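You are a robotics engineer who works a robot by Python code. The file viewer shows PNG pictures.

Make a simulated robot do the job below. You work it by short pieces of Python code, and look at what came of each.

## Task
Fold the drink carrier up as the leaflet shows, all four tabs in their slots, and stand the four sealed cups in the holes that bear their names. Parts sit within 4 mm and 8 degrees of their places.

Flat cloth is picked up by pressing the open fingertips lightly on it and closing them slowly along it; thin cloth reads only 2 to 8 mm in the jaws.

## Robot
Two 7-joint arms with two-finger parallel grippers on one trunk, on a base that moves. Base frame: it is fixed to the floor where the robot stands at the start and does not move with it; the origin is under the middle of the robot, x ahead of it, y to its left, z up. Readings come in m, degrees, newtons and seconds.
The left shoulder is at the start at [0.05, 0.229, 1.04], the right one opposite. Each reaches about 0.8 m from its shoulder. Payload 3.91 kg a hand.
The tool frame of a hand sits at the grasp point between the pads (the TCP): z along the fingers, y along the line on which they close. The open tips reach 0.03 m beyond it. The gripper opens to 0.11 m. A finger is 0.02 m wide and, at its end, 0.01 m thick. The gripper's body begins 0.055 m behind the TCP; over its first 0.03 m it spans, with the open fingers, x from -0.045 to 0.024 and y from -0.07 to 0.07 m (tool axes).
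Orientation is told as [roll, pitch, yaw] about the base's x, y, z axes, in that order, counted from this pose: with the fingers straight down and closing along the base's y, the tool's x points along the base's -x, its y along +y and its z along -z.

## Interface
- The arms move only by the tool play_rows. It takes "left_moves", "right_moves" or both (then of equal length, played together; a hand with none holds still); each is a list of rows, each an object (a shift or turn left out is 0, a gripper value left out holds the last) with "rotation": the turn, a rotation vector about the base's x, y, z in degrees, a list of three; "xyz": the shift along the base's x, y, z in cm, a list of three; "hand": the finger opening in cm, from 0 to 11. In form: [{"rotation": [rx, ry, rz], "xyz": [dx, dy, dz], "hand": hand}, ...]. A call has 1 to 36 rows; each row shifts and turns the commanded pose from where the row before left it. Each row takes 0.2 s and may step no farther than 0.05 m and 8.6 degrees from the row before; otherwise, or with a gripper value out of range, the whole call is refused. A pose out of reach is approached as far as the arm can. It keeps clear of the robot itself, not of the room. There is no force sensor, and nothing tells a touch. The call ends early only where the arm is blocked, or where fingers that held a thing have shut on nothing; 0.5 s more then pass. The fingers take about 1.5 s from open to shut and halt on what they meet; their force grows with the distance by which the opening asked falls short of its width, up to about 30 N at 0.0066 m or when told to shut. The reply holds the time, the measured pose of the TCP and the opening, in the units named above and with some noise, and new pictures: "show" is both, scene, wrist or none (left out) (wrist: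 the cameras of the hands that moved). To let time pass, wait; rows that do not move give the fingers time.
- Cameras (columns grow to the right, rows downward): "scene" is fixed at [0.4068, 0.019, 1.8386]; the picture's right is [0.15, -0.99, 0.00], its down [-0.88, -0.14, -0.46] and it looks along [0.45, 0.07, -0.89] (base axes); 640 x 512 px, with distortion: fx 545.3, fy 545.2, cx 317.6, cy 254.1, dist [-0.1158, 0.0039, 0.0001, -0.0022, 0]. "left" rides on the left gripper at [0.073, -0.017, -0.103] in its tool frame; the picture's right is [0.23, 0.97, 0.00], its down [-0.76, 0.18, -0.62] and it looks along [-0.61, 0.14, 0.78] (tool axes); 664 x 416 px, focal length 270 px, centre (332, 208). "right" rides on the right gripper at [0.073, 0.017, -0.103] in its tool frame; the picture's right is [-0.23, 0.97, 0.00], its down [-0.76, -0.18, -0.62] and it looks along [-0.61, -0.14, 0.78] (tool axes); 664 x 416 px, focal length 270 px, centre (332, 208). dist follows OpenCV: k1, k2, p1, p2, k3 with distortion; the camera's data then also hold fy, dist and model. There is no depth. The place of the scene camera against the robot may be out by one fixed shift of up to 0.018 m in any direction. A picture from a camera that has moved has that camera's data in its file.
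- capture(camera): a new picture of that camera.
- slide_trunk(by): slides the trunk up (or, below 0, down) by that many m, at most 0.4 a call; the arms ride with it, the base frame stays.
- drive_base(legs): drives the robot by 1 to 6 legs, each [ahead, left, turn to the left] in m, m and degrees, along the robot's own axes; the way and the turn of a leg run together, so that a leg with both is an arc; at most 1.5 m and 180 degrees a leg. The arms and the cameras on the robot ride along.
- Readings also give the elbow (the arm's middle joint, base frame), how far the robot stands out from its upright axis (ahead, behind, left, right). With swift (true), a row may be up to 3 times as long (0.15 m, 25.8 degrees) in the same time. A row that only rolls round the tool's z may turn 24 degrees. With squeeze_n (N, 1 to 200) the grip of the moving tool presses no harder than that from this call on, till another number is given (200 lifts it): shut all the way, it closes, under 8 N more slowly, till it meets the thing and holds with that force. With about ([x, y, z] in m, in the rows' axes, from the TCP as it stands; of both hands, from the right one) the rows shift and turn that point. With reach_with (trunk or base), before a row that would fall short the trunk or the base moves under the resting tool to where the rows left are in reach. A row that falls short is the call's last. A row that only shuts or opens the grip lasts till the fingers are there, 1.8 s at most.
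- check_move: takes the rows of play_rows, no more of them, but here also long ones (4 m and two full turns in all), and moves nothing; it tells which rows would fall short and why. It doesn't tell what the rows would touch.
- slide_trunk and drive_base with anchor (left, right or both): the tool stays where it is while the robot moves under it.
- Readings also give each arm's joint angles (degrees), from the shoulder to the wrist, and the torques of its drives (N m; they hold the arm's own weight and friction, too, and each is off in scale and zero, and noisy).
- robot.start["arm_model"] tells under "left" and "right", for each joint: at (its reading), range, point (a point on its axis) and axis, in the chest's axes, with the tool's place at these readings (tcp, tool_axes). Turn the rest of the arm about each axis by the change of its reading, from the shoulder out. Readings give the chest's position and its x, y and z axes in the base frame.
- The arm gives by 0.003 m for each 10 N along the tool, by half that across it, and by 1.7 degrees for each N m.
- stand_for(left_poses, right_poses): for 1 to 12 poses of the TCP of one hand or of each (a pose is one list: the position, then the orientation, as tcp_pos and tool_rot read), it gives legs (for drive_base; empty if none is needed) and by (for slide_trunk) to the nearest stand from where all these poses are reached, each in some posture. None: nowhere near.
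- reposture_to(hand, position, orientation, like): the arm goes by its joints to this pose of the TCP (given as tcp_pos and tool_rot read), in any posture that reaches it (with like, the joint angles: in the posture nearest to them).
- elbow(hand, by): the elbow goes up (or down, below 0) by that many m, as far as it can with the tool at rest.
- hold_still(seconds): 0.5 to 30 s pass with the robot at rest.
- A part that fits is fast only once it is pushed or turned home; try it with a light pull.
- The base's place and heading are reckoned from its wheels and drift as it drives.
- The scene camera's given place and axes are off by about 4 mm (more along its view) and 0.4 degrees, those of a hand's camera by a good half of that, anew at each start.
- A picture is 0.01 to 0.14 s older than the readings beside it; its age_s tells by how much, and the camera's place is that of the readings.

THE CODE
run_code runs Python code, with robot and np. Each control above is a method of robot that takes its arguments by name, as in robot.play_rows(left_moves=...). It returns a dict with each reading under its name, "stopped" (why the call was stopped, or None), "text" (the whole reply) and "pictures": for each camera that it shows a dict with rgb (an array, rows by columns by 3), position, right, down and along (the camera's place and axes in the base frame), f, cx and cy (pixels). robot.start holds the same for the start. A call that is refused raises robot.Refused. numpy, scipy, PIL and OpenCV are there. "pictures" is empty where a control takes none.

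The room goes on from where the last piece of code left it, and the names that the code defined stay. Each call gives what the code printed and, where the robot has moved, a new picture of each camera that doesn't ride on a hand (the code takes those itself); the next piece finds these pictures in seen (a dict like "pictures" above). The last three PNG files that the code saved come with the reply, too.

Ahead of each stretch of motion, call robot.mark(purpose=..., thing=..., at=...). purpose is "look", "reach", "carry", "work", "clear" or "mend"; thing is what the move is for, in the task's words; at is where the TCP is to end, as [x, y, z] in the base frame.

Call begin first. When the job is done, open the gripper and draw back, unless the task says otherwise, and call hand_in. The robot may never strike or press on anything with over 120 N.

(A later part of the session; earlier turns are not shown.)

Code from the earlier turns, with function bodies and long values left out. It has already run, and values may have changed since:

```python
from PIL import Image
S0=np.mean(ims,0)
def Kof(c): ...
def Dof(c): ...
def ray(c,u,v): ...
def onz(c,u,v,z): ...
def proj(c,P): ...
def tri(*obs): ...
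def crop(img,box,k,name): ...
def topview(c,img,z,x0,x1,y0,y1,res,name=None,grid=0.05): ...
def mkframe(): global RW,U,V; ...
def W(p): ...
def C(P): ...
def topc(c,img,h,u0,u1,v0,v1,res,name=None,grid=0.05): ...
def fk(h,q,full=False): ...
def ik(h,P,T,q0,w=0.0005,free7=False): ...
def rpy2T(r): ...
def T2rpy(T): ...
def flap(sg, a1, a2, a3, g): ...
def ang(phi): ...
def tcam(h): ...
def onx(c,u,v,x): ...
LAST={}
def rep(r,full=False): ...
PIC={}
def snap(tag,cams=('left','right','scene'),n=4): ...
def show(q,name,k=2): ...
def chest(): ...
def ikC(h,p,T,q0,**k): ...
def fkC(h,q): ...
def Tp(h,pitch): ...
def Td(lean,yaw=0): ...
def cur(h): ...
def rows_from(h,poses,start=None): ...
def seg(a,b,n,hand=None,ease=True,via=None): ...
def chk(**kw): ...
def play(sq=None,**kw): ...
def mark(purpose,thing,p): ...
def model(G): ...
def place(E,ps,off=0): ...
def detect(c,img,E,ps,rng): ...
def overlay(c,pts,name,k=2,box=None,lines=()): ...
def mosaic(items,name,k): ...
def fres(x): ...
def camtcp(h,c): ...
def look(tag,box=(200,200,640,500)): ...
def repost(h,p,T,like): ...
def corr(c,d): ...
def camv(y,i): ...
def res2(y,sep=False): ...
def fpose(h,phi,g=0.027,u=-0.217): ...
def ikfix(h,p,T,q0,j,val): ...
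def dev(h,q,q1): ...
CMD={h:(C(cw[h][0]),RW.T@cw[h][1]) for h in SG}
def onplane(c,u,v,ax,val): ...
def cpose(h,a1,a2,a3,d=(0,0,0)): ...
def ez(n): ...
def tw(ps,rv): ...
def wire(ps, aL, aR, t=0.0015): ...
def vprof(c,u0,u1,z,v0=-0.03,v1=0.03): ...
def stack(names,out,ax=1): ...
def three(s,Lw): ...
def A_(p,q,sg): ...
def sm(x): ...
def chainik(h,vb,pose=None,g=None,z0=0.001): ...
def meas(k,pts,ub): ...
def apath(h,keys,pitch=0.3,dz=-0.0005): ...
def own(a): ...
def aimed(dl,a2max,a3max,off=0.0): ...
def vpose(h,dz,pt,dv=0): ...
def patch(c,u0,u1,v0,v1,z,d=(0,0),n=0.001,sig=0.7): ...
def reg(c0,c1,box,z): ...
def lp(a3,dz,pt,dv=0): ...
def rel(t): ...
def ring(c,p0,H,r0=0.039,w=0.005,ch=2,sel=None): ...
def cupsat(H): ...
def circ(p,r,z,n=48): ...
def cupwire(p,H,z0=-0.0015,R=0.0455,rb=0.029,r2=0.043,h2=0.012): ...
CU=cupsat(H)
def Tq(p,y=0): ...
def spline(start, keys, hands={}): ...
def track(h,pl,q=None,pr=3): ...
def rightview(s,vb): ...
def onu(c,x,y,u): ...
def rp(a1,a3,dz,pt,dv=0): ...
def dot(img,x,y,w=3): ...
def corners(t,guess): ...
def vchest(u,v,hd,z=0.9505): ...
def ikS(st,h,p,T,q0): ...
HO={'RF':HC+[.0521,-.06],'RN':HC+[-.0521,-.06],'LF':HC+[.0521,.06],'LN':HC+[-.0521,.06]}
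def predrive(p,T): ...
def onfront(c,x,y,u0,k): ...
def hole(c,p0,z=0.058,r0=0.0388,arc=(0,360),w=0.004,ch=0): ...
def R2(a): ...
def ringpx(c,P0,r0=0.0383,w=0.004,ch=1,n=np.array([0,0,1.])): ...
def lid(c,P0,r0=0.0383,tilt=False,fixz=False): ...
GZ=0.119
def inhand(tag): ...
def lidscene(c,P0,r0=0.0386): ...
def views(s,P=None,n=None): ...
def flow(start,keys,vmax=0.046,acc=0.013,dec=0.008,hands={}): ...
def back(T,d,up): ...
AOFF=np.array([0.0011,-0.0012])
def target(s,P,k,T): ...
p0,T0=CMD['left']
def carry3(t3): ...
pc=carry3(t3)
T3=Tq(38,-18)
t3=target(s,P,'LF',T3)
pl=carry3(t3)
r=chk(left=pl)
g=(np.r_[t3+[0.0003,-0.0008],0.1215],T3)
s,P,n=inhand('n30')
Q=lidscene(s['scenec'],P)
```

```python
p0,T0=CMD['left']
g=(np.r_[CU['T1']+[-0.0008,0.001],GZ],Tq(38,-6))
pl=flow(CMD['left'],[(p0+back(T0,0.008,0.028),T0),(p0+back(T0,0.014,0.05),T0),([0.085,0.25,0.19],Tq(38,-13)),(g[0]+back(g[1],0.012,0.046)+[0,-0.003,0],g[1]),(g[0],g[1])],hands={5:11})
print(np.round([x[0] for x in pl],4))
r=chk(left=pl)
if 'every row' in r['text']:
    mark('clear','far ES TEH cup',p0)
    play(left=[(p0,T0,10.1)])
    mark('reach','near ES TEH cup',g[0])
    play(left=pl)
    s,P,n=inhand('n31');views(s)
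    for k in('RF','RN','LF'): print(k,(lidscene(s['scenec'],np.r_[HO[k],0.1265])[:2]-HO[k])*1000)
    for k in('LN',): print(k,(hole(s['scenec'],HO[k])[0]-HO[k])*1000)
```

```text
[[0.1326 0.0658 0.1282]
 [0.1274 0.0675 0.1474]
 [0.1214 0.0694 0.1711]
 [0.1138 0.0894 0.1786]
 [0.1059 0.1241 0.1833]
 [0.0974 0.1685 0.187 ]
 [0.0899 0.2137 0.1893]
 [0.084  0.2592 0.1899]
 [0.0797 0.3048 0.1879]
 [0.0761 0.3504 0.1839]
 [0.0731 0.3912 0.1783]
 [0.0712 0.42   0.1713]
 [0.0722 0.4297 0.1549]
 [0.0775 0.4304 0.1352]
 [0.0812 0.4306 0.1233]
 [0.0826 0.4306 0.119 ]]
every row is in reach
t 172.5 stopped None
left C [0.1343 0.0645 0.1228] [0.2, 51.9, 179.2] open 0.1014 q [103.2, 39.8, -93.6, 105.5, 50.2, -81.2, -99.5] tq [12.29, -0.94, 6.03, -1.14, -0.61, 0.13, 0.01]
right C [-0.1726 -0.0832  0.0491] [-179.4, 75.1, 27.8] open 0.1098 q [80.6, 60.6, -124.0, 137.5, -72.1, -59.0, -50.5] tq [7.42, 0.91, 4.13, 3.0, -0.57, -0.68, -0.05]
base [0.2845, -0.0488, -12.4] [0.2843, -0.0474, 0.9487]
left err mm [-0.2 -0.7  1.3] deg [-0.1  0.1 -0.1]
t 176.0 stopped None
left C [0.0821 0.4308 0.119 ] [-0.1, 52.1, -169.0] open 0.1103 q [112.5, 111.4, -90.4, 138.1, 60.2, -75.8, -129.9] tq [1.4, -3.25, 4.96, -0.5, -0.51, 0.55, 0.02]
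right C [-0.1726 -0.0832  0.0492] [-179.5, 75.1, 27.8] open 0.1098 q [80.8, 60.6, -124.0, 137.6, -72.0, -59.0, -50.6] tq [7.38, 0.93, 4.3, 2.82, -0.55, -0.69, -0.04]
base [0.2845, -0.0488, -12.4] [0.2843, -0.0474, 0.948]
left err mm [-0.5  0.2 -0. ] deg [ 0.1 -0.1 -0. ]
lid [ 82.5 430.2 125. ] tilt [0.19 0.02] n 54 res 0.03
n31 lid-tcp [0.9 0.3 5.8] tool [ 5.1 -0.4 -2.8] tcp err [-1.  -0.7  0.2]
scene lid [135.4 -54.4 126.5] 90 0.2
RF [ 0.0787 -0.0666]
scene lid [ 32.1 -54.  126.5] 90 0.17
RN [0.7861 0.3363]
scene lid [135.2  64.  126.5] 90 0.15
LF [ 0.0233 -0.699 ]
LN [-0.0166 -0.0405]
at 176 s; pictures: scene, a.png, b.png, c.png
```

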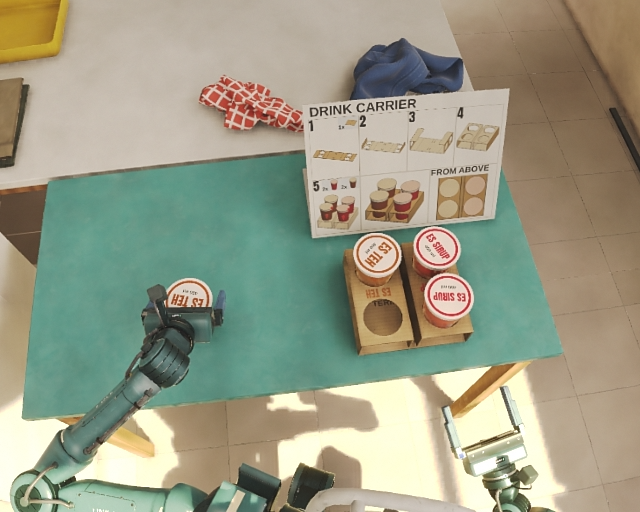

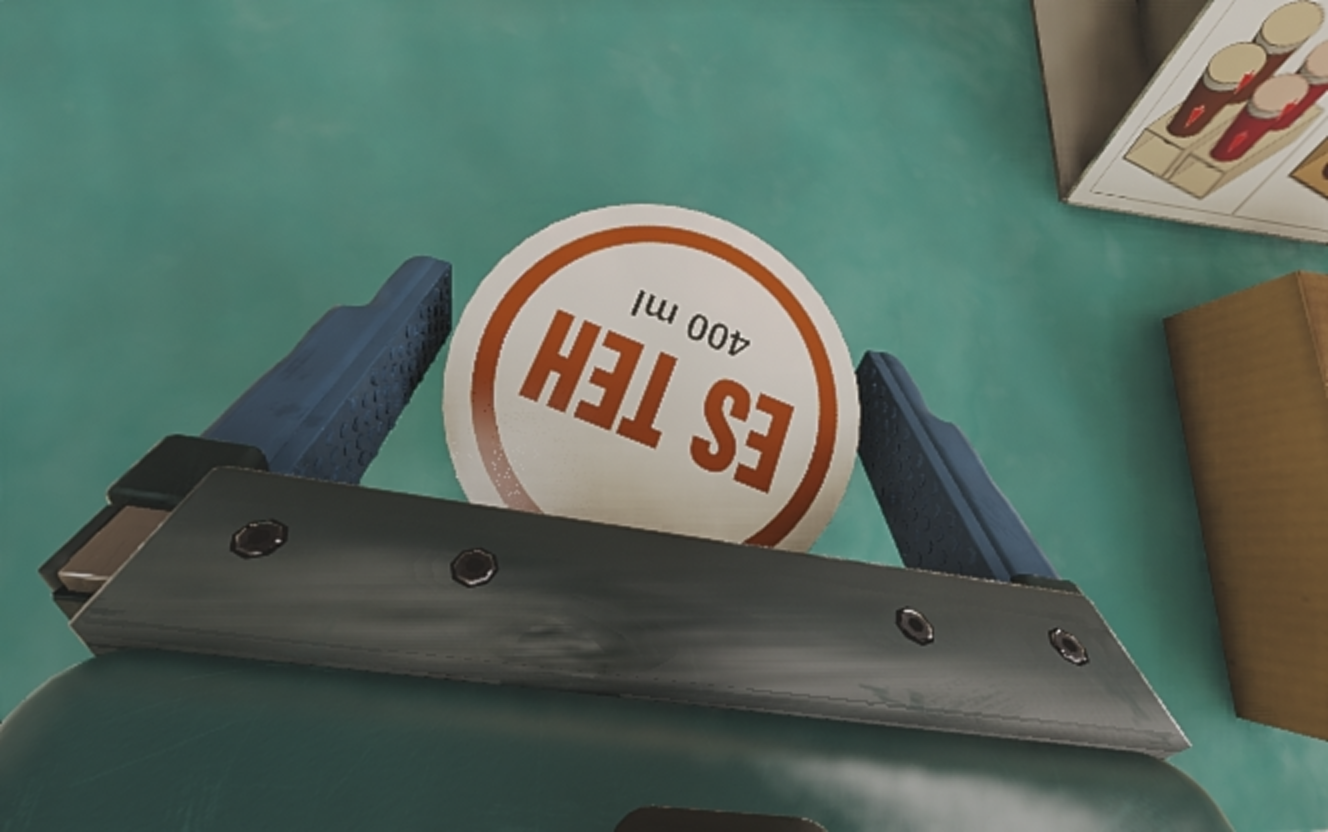

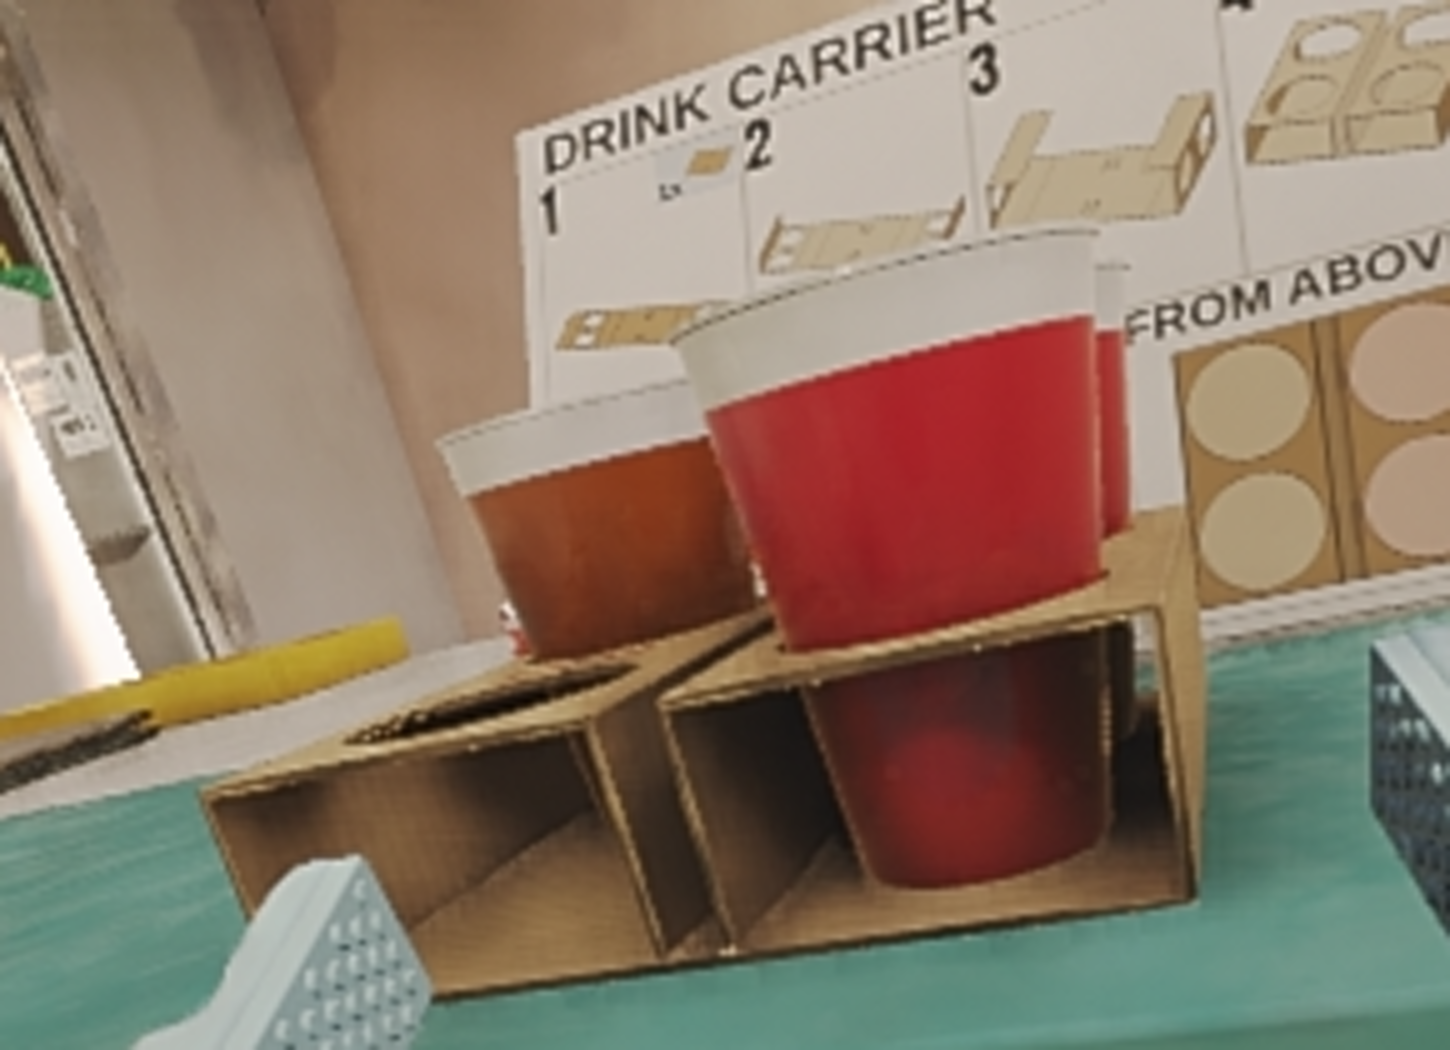

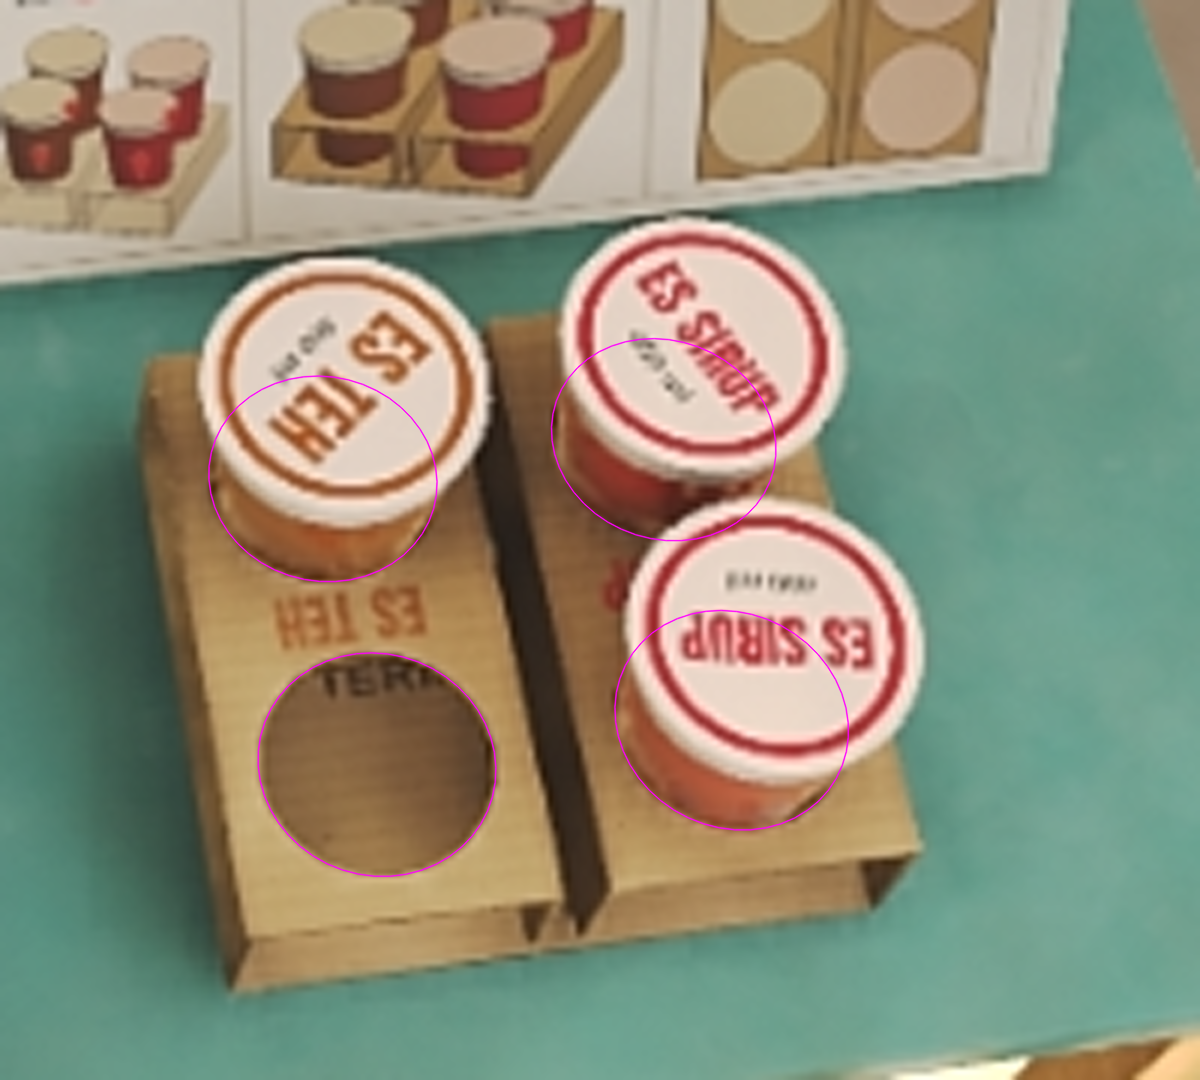

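```python
T4=Tq(38,-20)
mark('carry','near ES TEH cup',np.r_[HO['LN'],0.1215])
play(left=[(g[0],g[1],0)])
AOFF=np.array([0.0007,-0.0009])
s,P,n=inhand('n32');t4=target(s,P,'LN',T4);print(t4)
pl=flow(CMD['left'],[(g[0]+[-0.001,-0.006,0.022],g[1]),([0.048,0.25,0.203],Tq(38,-13)),(np.r_[t4+[0.0,0.022],0.205],Tq(38,-19.5)),(np.r_[t4,0.188],T4)])
print(np.round([x[0] for x in pl],3))
r=chk(left=pl)
if 'every row' in r['text'] and 0.085<LAST['left_opening']<0.093:
    play(left=pl)
    s,P,n=inhand('n33');Q=lidscene(s['scenec'],P);views(s,P,n);print((P[:2]-HO['LN'])*1000, None if Q is None else (Q[:2]-HO['LN'])*1000)
    try: print('LF lid in hand cam',(lid(s['leftc'],np.r_[HO['LF'],0.1265])[0]-np.r_[HO['LF'],0.1265])*1000)
    except Exception as e: print(e)
```

```text
t 177.6 stopped None
left C [0.082  0.4311 0.1191] [0.0, 51.9, -168.8] open 0.0889 q [112.5, 111.5, -90.4, 138.1, 60.3, -75.7, -130.0] tq [2.04, -3.79, 5.01, -0.73, -0.39, 0.57, -0.03]
right C [-0.1725 -0.0831  0.0492] [-179.4, 75.1, 27.8] open 0.1098 q [80.8, 60.6, -124.0, 137.6, -72.0, -59.0, -50.6] tq [7.4, 1.33, 4.33, 2.9, -0.54, -0.68, -0.05]
base [0.2845, -0.0488, -12.4] [0.2843, -0.0473, 0.948]
left err mm [-0.6  0.5  0.1] deg [0.  0.1 0.1]
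lid [ 82.5 430.1 125.1] tilt [0.14 0.05] n 53 res 0.03
n32 lid-tcp [ 1.  -0.2  5.7] tool [ 5.1  0.1 -2.7] tcp err [-1.1 -0.3  0.4]
[0.0294 0.0662]
[[0.082 0.43  0.126]
 [0.081 0.424 0.143]
 [0.077 0.404 0.158]
 [0.071 0.371 0.173]
 [0.062 0.33  0.188]
 [0.054 0.287 0.199]
 [0.047 0.242 0.203]
 [0.041 0.198 0.204]
 [0.035 0.156 0.205]
 [0.032 0.121 0.205]
 [0.03  0.094 0.205]
 [0.029 0.076 0.201]
 [0.029 0.068 0.192]
 [0.029 0.066 0.188]]
every row is in reach
t 180.8 stopped None
left C [0.0296 0.065  0.1871] [0.1, 51.8, 177.5] open 0.0889 q [113.6, 35.7, -88.4, 117.8, 62.1, -95.4, -91.4] tq [12.37, -0.21, 6.49, -2.23, -1.27, 0.04, 0.01]
right C [-0.1724 -0.0832  0.0491] [-179.4, 75.2, 28.1] open 0.1098 q [80.8, 60.7, -124.0, 137.7, -71.9, -58.9, -50.6] tq [7.49, 1.53, 4.24, 2.95, -0.59, -0.65, -0.05]
base [0.2845, -0.0488, -12.4] [0.2842, -0.0475, 0.9484]
left err mm [ 0.1 -1.1 -0.9] deg [0.  0.2 0.3]
lid [ 30.4  63.9 192.9] tilt [-0.49  0.05] n 47 res 0.03
n33 lid-tcp [ 0.9 -0.4  5.7] tool [ 5.1  0.1 -2.8] tcp err [ 0.1 -1.9 -0.8]
scene lid [ 30.7  64.5 192.9] 38 0.19
[-0.6575 -0.9898] [-0.3195 -0.3883]
lid [133.6  63.3 127.1] tilt [0. 0.] n 52 res 0.53
LF lid in hand cam [-1.6295 -1.4058  0.6385]
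at 181 s; pictures: scene, a.png, b.png, c.png
```

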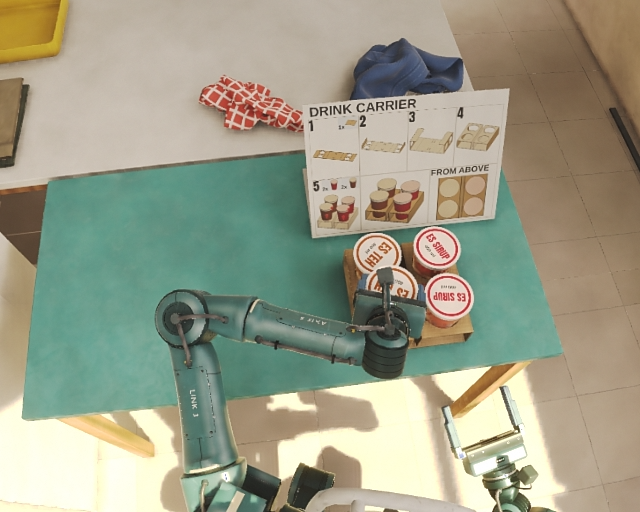

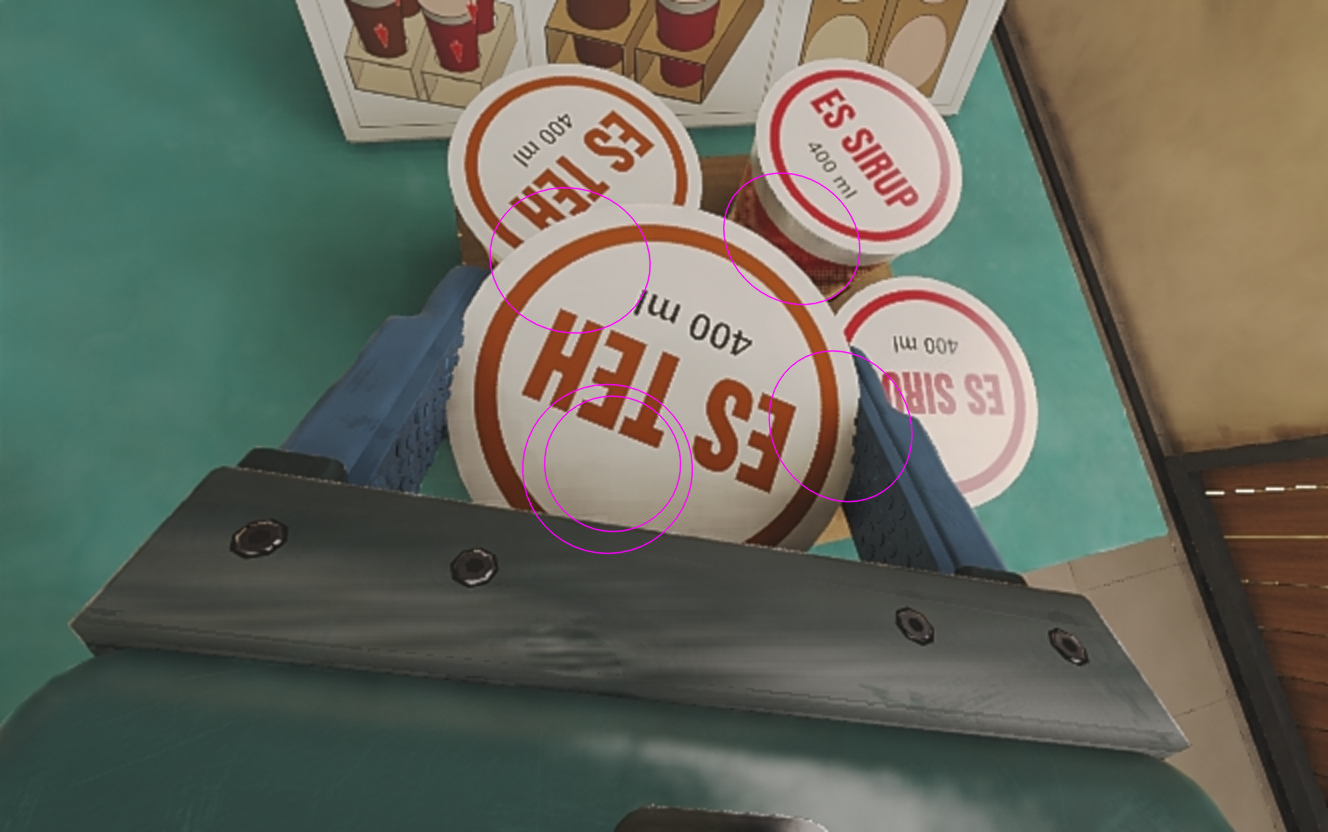

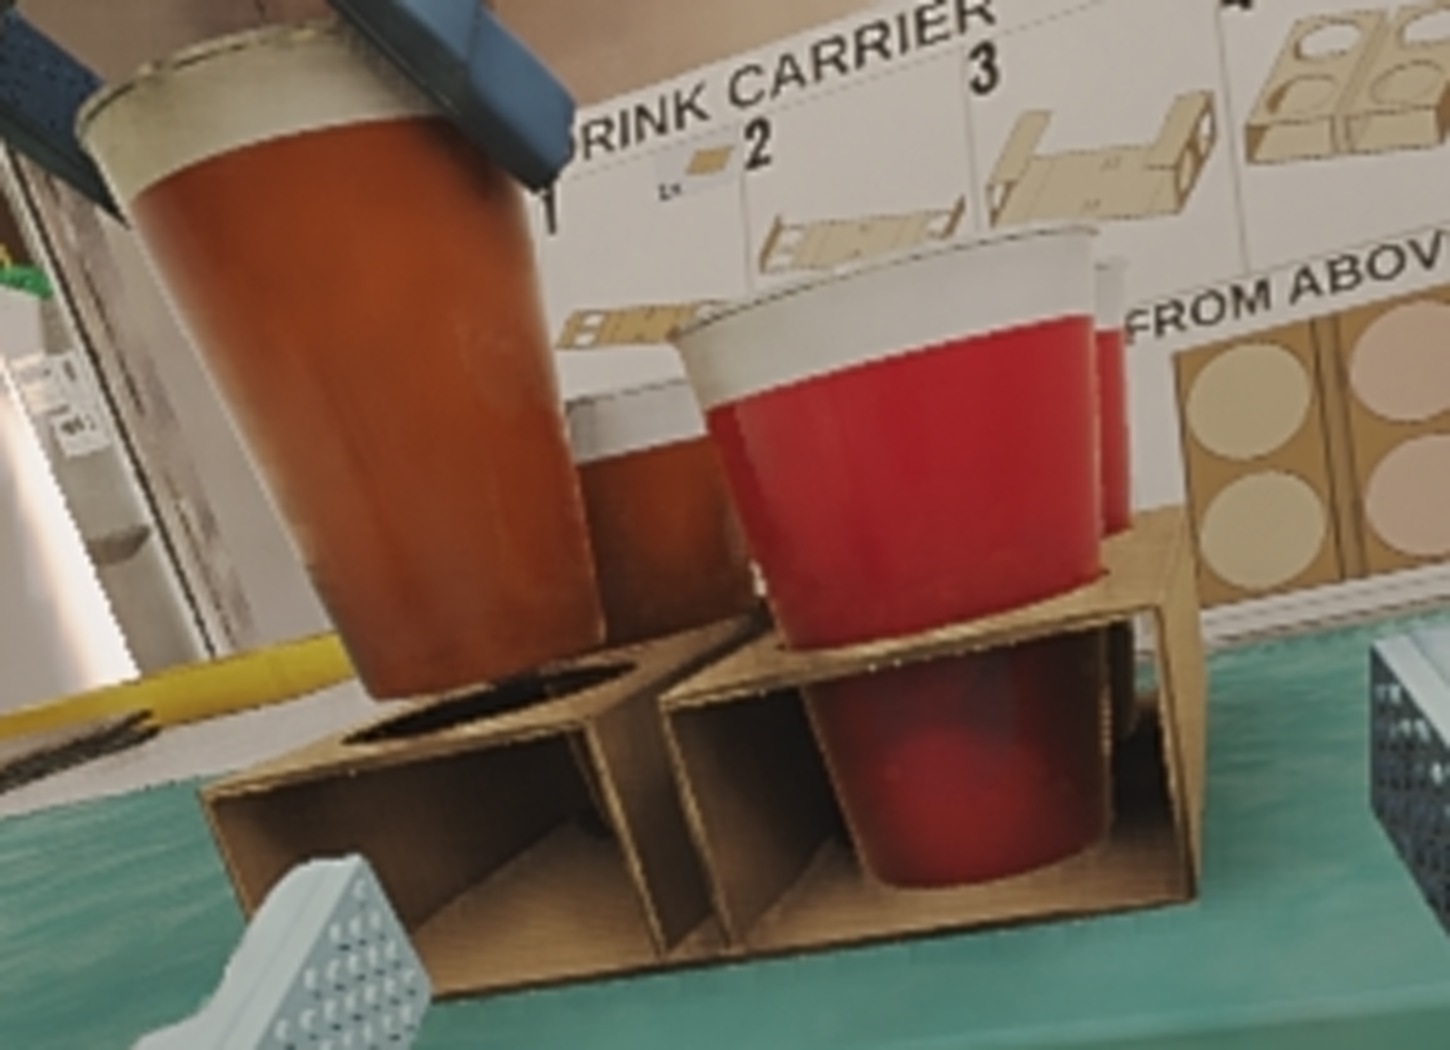

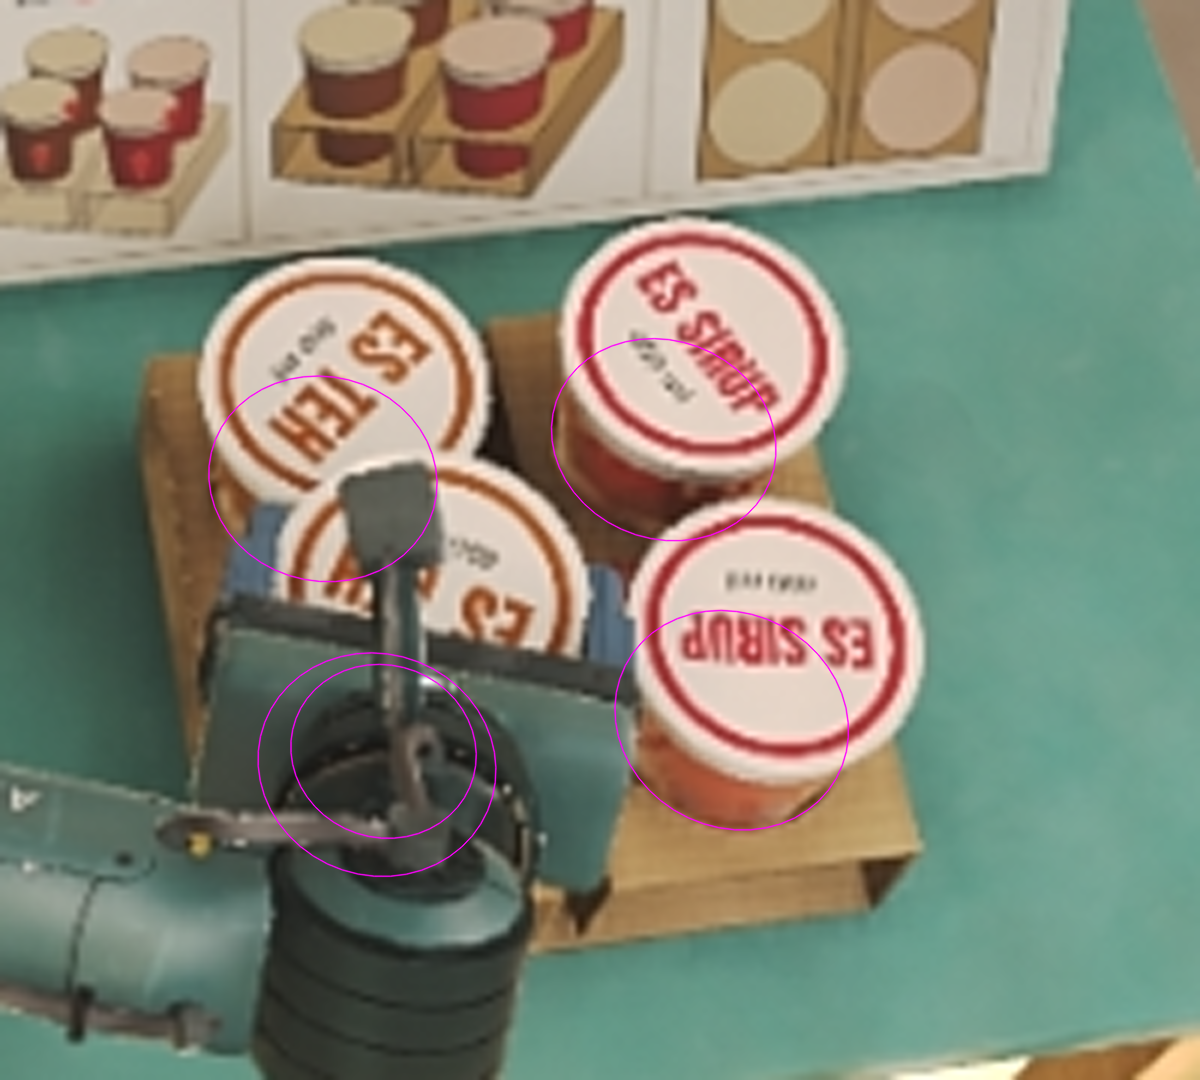

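```python
T4b=Tq(38.4,-20);g=(np.r_[t4+[-0.0007,0.0005],0.1215],T4b)
mark('carry','near ES TEH cup',g[0])
play(left=spline(CMD['left'],[(g[0]+[0,0,0.014],T4b,5),(g[0],T4b,4)]))
s,P,n=inhand('n34');Q=lidscene(s['scenec'],P);views(s,P,n);print((P[:2]-HO['LN'])*1000, None if Q is None else (Q[:2]-HO['LN'])*1000)
```

```text
t 182.9 stopped None
left C [0.0281 0.0665 0.1227] [0.1, 51.6, 177.6] open 0.0889 q [106.9, 36.5, -93.2, 122.5, 53.9, -93.3, -85.4] tq [11.6, -1.06, 5.71, -1.08, -0.78, -0.21, 0.11]
right C [-0.1725 -0.0832  0.0492] [-179.4, 75.1, 28.0] open 0.1098 q [80.8, 60.6, -124.0, 137.7, -71.9, -58.9, -50.6] tq [7.29, 0.91, 4.16, 2.81, -0.58, -0.7, -0.03]
base [0.2845, -0.0488, -12.4] [0.2841, -0.0475, 0.9485]
left err mm [-0.6 -0.2  1.2] deg [-0.1  0.   0.4]
lid [ 29.5  64.5 126.6] tilt [-0.08  0.27] n 46 res 0.03
n34 lid-tcp [ 1.  -0.4  5.6] tool [ 5.   0.1 -2.6] tcp err [-0.2 -1.8 -0.5]
scene lid [ 30.2  65.1 126.6] 38 0.13
[-1.5416 -0.3472] [-0.846   0.1927]
at 183 s; pictures: scene, a.png, b.png, c.png
```

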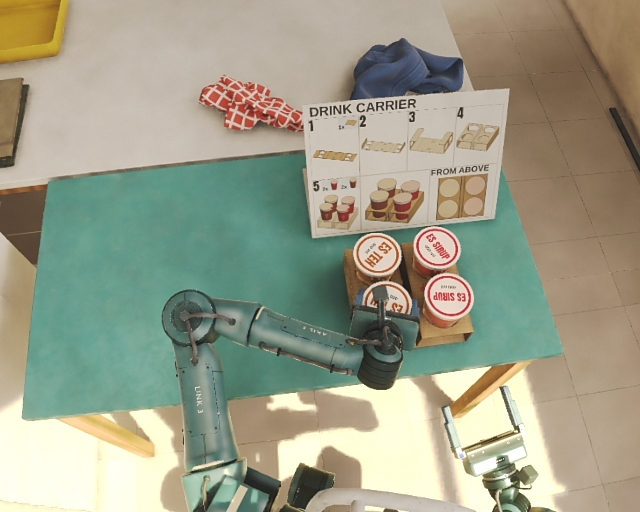

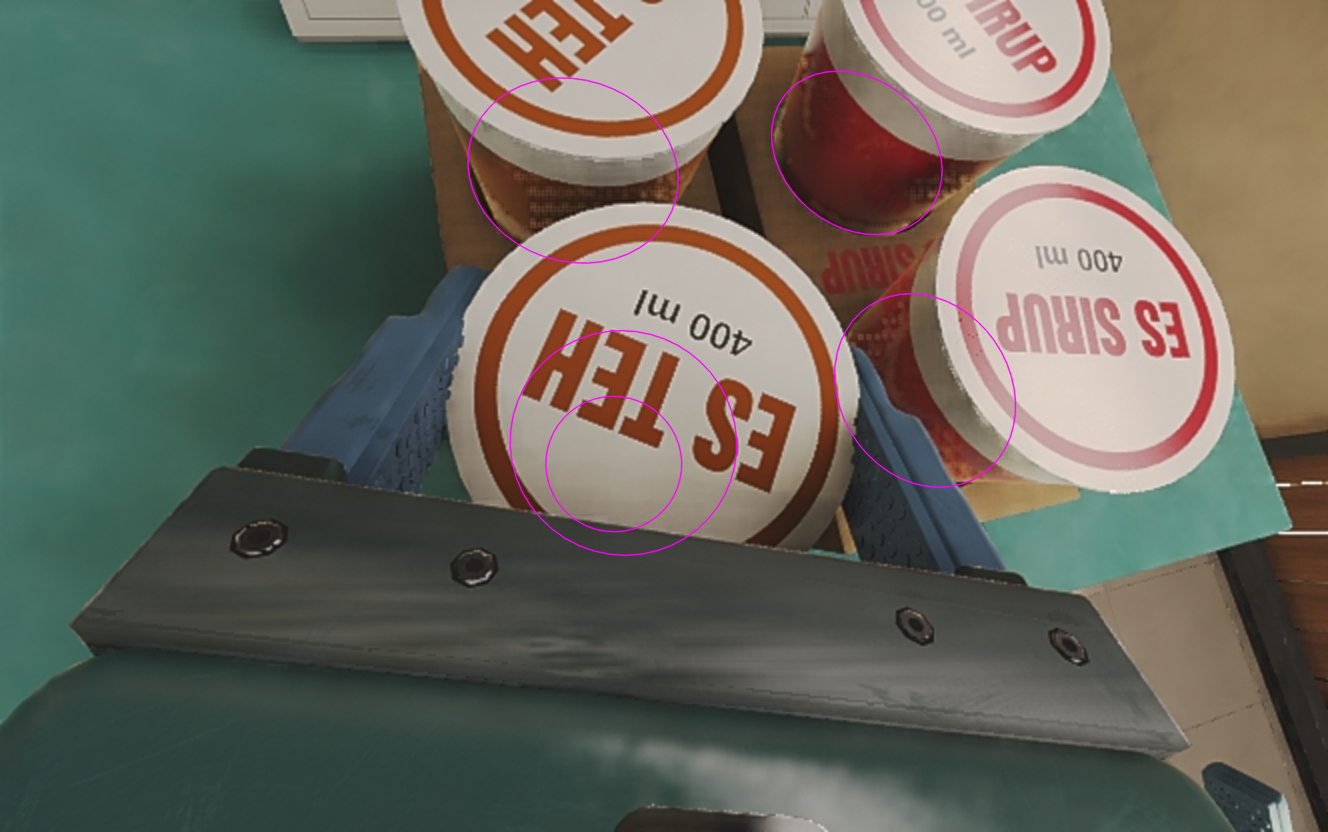

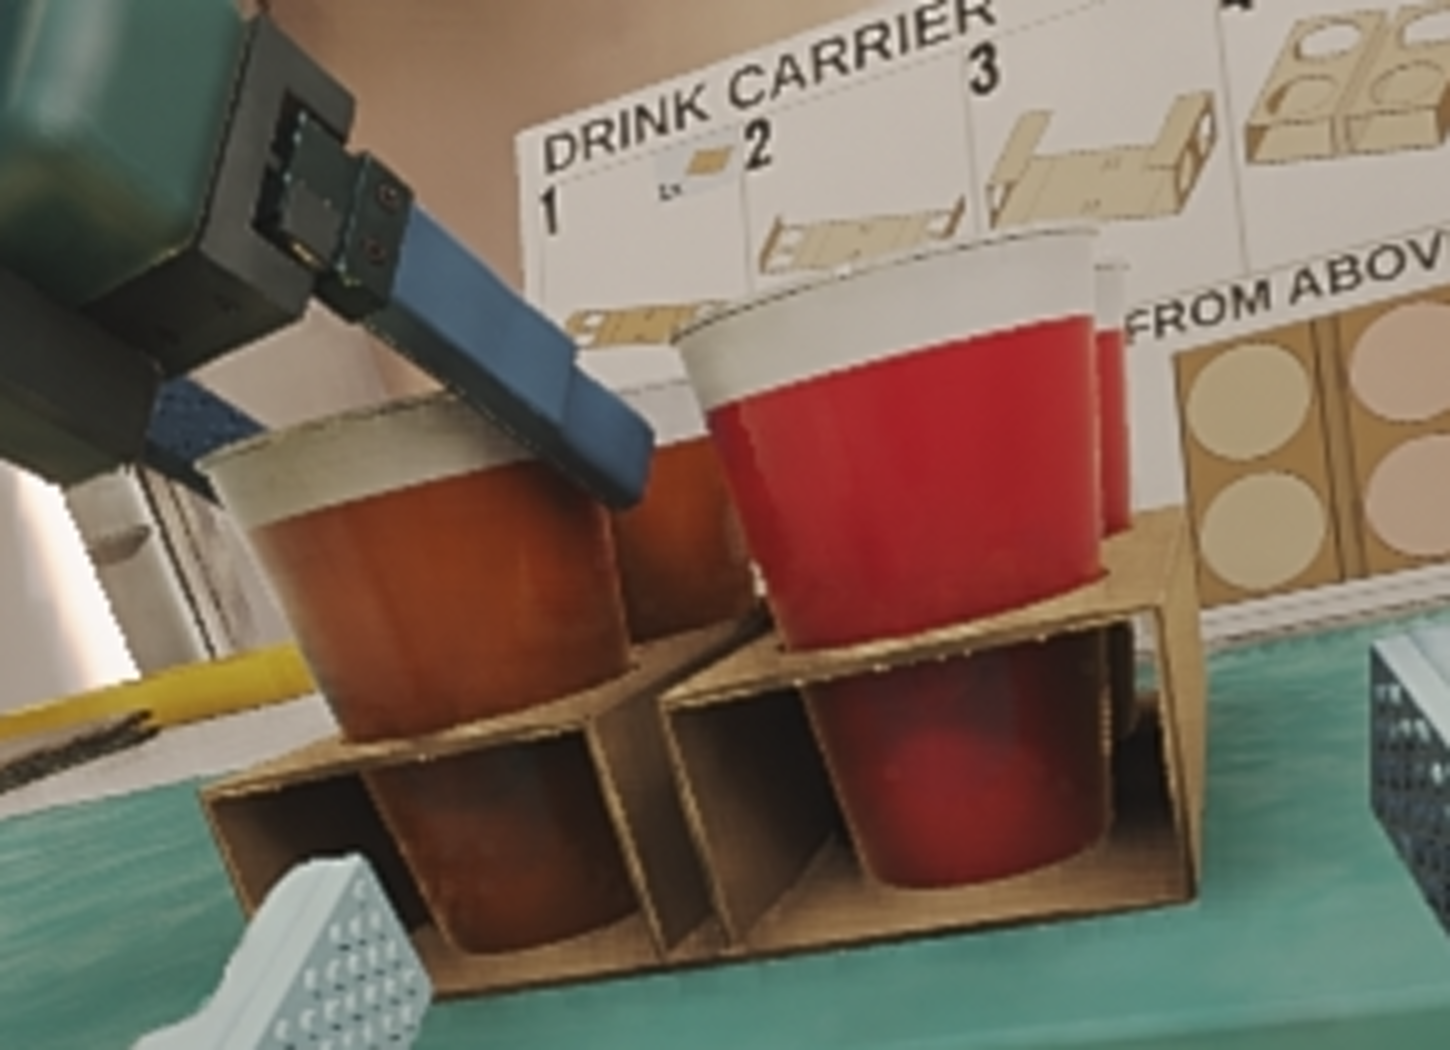

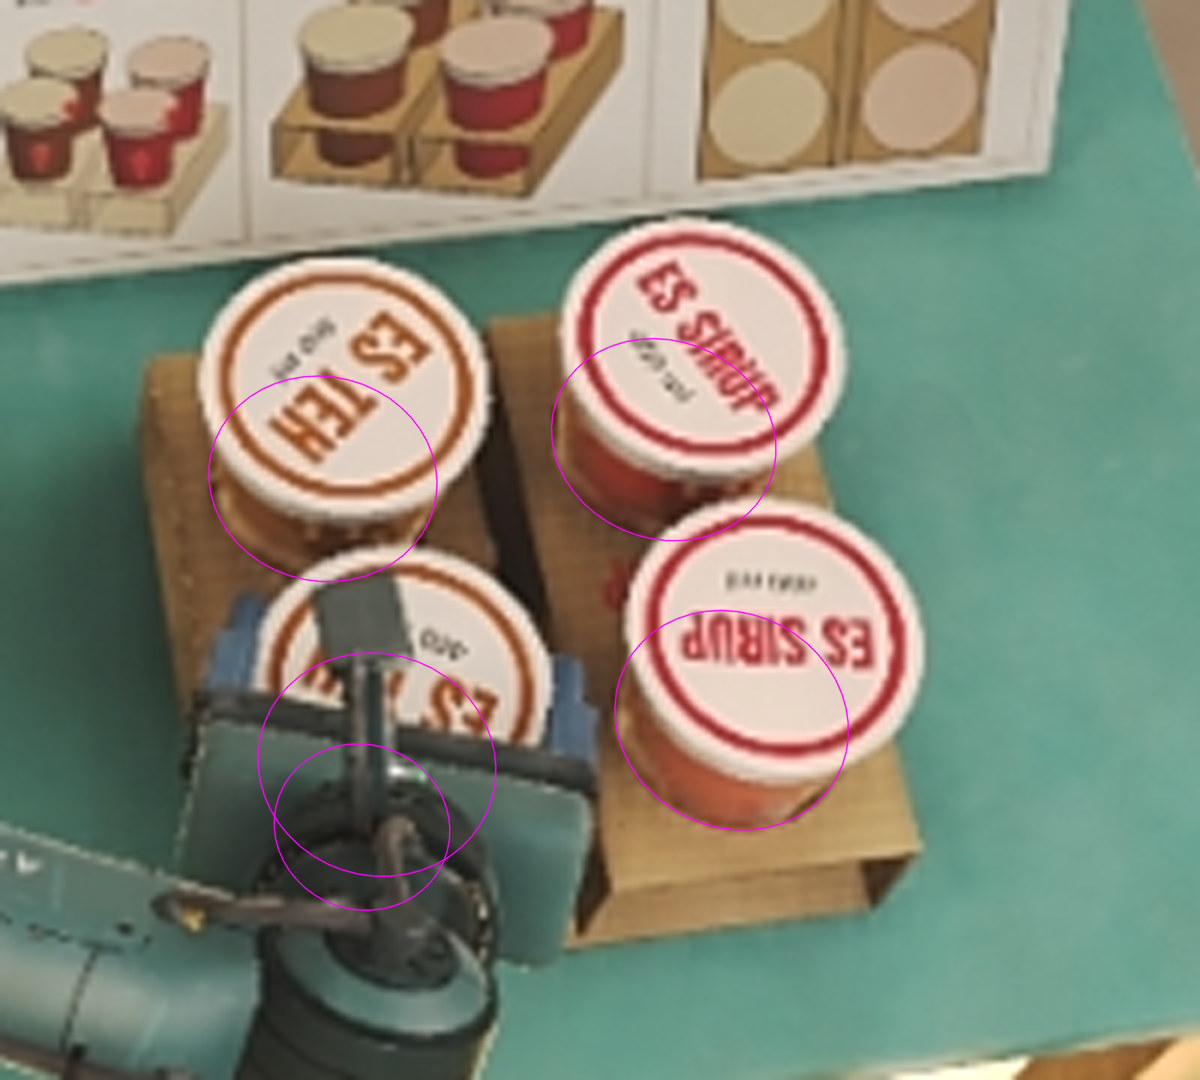

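```python
p0,T0=CMD['left']
g=(np.array([0.06,0.37,0.26]),Tq(38,-12))
pl=flow(CMD['left'],[(p0+back(T0,0.006,0.028),T0),(p0+back(T0,0.010,0.05),T0),g],hands={5:11})
r=chk(left=pl)
if 'every row' in r['text']:
    mark('clear','near ES TEH cup',g[0])
    play(left=[(p0,T0,10.1)])
    play(left=pl)
    s=look('n35')
    for k in HO: print(k,(lidscene(s['scenec'],np.r_[HO[k],0.1265])[:2]-HO[k])*1000)
    crop(s['right']['rgb']*1.5,(260,125,330,200),10,'d.png');crop(PIC['n17']['right']['rgb']*1.5,(260,125,330,200),10,'e.png');stack(['e.png','d.png'],'a.png')
    crop(s['right']['rgb']*1.2,(170,30,430,210),5,'b.png')
    S0img=S0['rgb'] if isinstance(S0,dict) else S0
    Image.fromarray(np.concatenate([np.clip(S0img,0,255).astype(np.uint8),np.clip(s['scene']['rgb'],0,255).astype(np.uint8)],1)).save('c.png')
```

```text
every row is in reach
t 183.4 stopped None
left C [0.0279 0.0662 0.1214] [0.1, 51.6, 177.5] open 0.101 q [106.8, 36.5, -93.2, 122.6, 53.7, -93.2, -85.4] tq [10.33, -0.57, 5.41, -1.38, -0.66, -0.13, 0.05]
right C [-0.1726 -0.0832  0.0491] [-179.4, 75.1, 28.0] open 0.1098 q [80.8, 60.6, -124.0, 137.7, -72.0, -58.9, -50.6] tq [7.5, 0.97, 4.36, 2.92, -0.55, -0.69, -0.06]
base [0.2845, -0.0488, -12.4] [0.2839, -0.0475, 0.9484]
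left err mm [-0.8 -0.5 -0.1] deg [-0.1  0.   0.3]
t 186.7 stopped None
left C [0.0597 0.3706 0.259 ] [0.7, 51.8, -174.4] open 0.1104 q [122.4, 88.2, -71.8, 128.3, 79.2, -99.1, -129.4] tq [3.52, -5.62, 3.88, -2.09, -0.56, 0.4, 0.07]
right C [-0.1726 -0.0832  0.0492] [-179.4, 75.1, 28.0] open 0.1098 q [80.6, 60.6, -124.0, 137.5, -72.1, -59.0, -50.5] tq [7.34, 1.07, 4.28, 3.05, -0.55, -0.68, -0.06]
base [0.2845, -0.0488, -12.4] [0.283, -0.0478, 0.949]
left err mm [-0.3  0.6 -1. ] deg [-0.4  0.3 -0.1]
left camtcp [0.0598 0.3679 0.2596] err [-0.2 -2.1 -0.4] [-0.37  0.3  -0.23]
right camtcp [-0.1713 -0.0817  0.0494] err [0.2 0.2 0.1] [-0.01  0.01 -0.  ]
scene lid [135.4 -54.4 126.5] 90 0.2
RF [ 0.0737 -0.0593]
scene lid [ 32.  -54.  126.5] 90 0.17
RN [0.7792 0.3473]
scene lid [135.2  64.1 126.5] 90 0.15
LF [ 0.0207 -0.6849]
scene lid [ 30.   64.9 126.5] 90 0.15
LN [-1.0227  0.053 ]
at 187 s; pictures: scene, a.png, b.png, c.png
```

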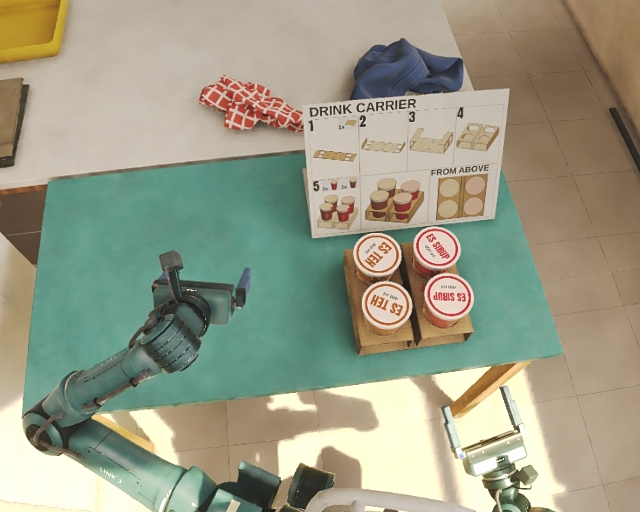

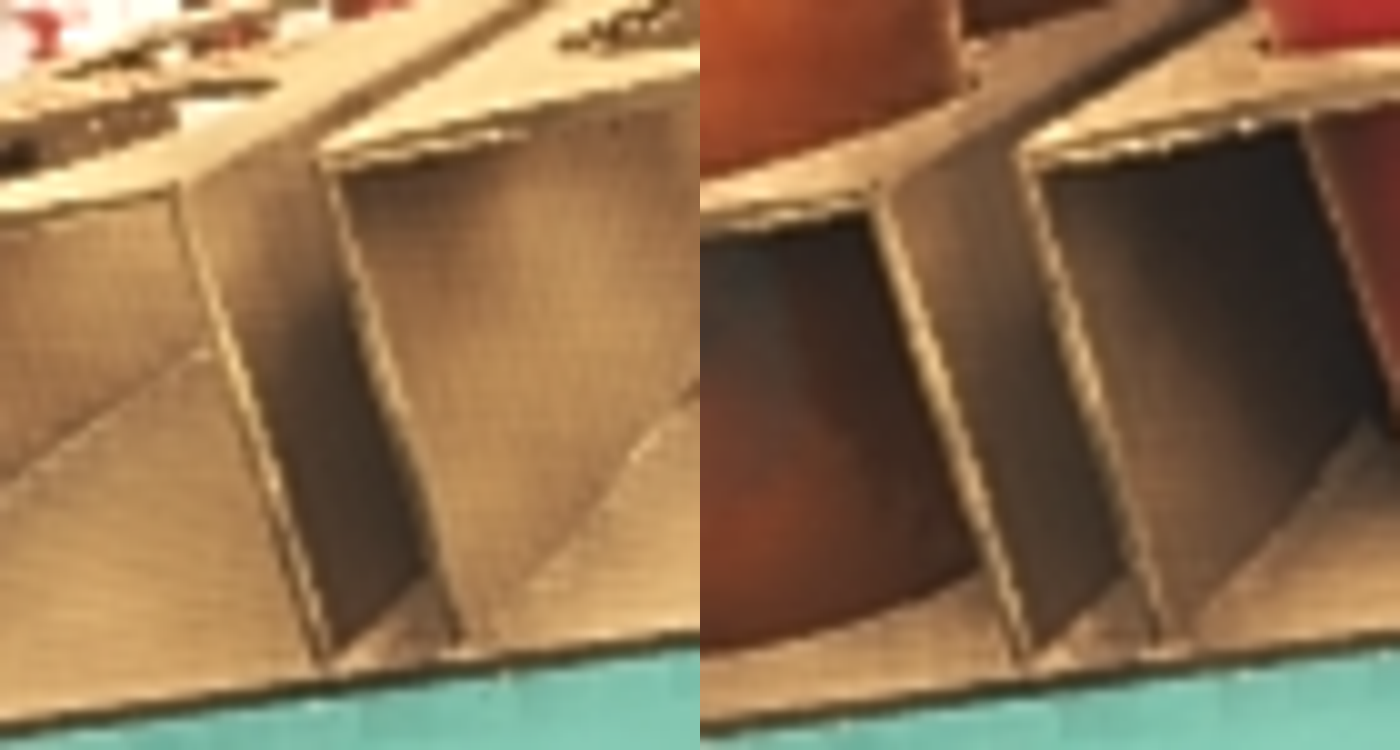

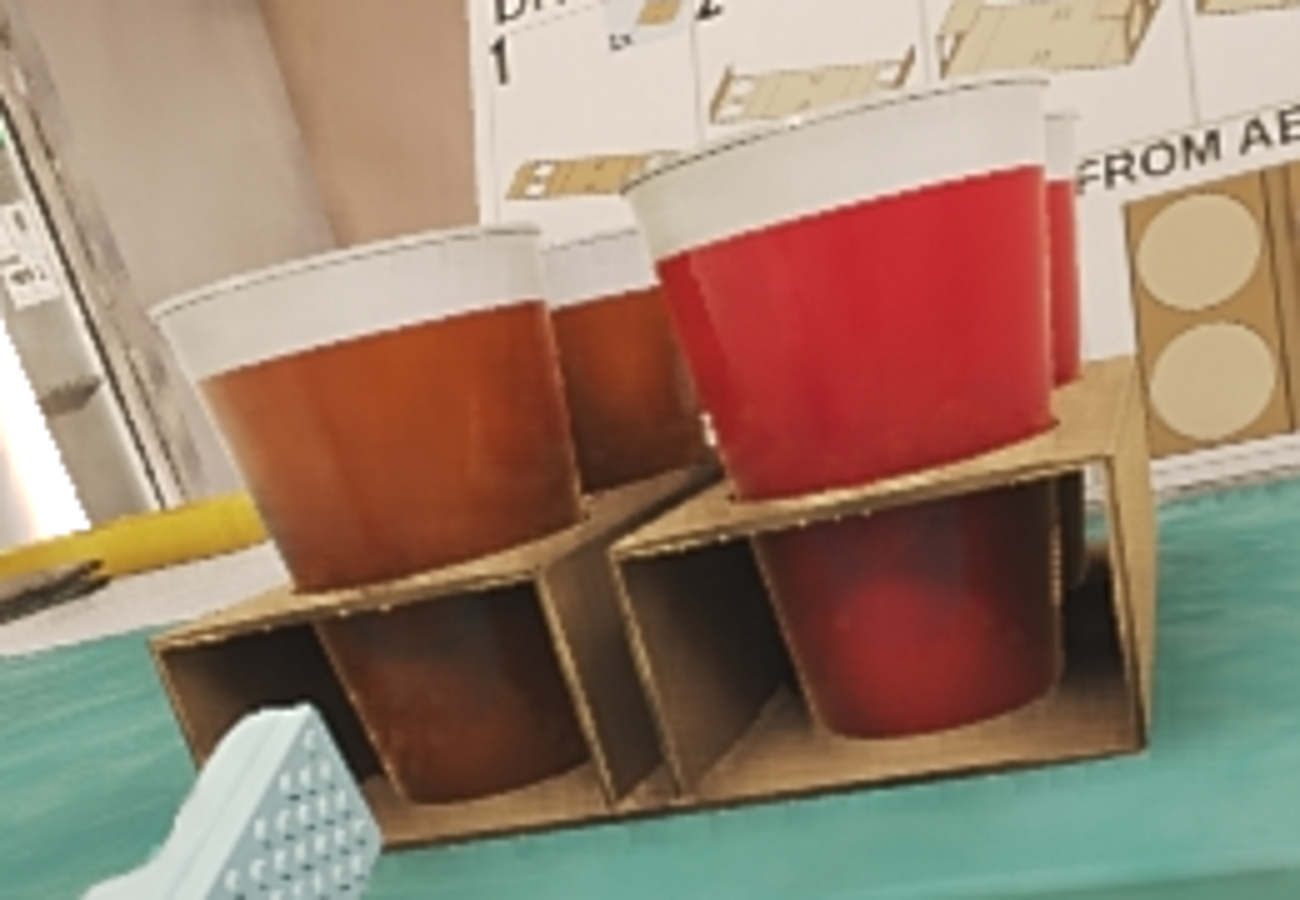

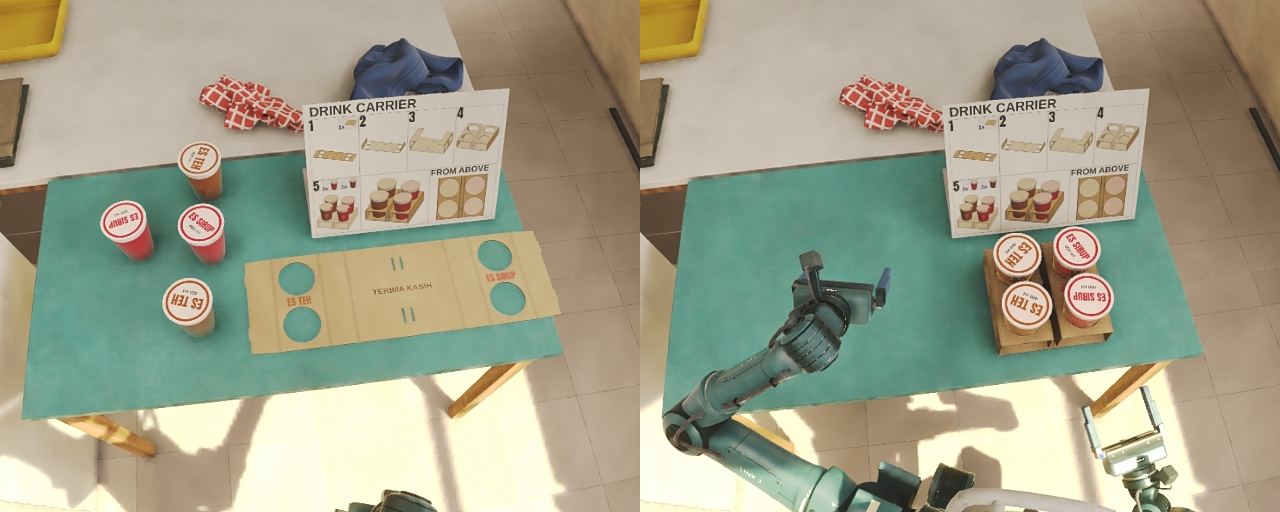

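Request:
hand_in()

```text
Handed in.
```

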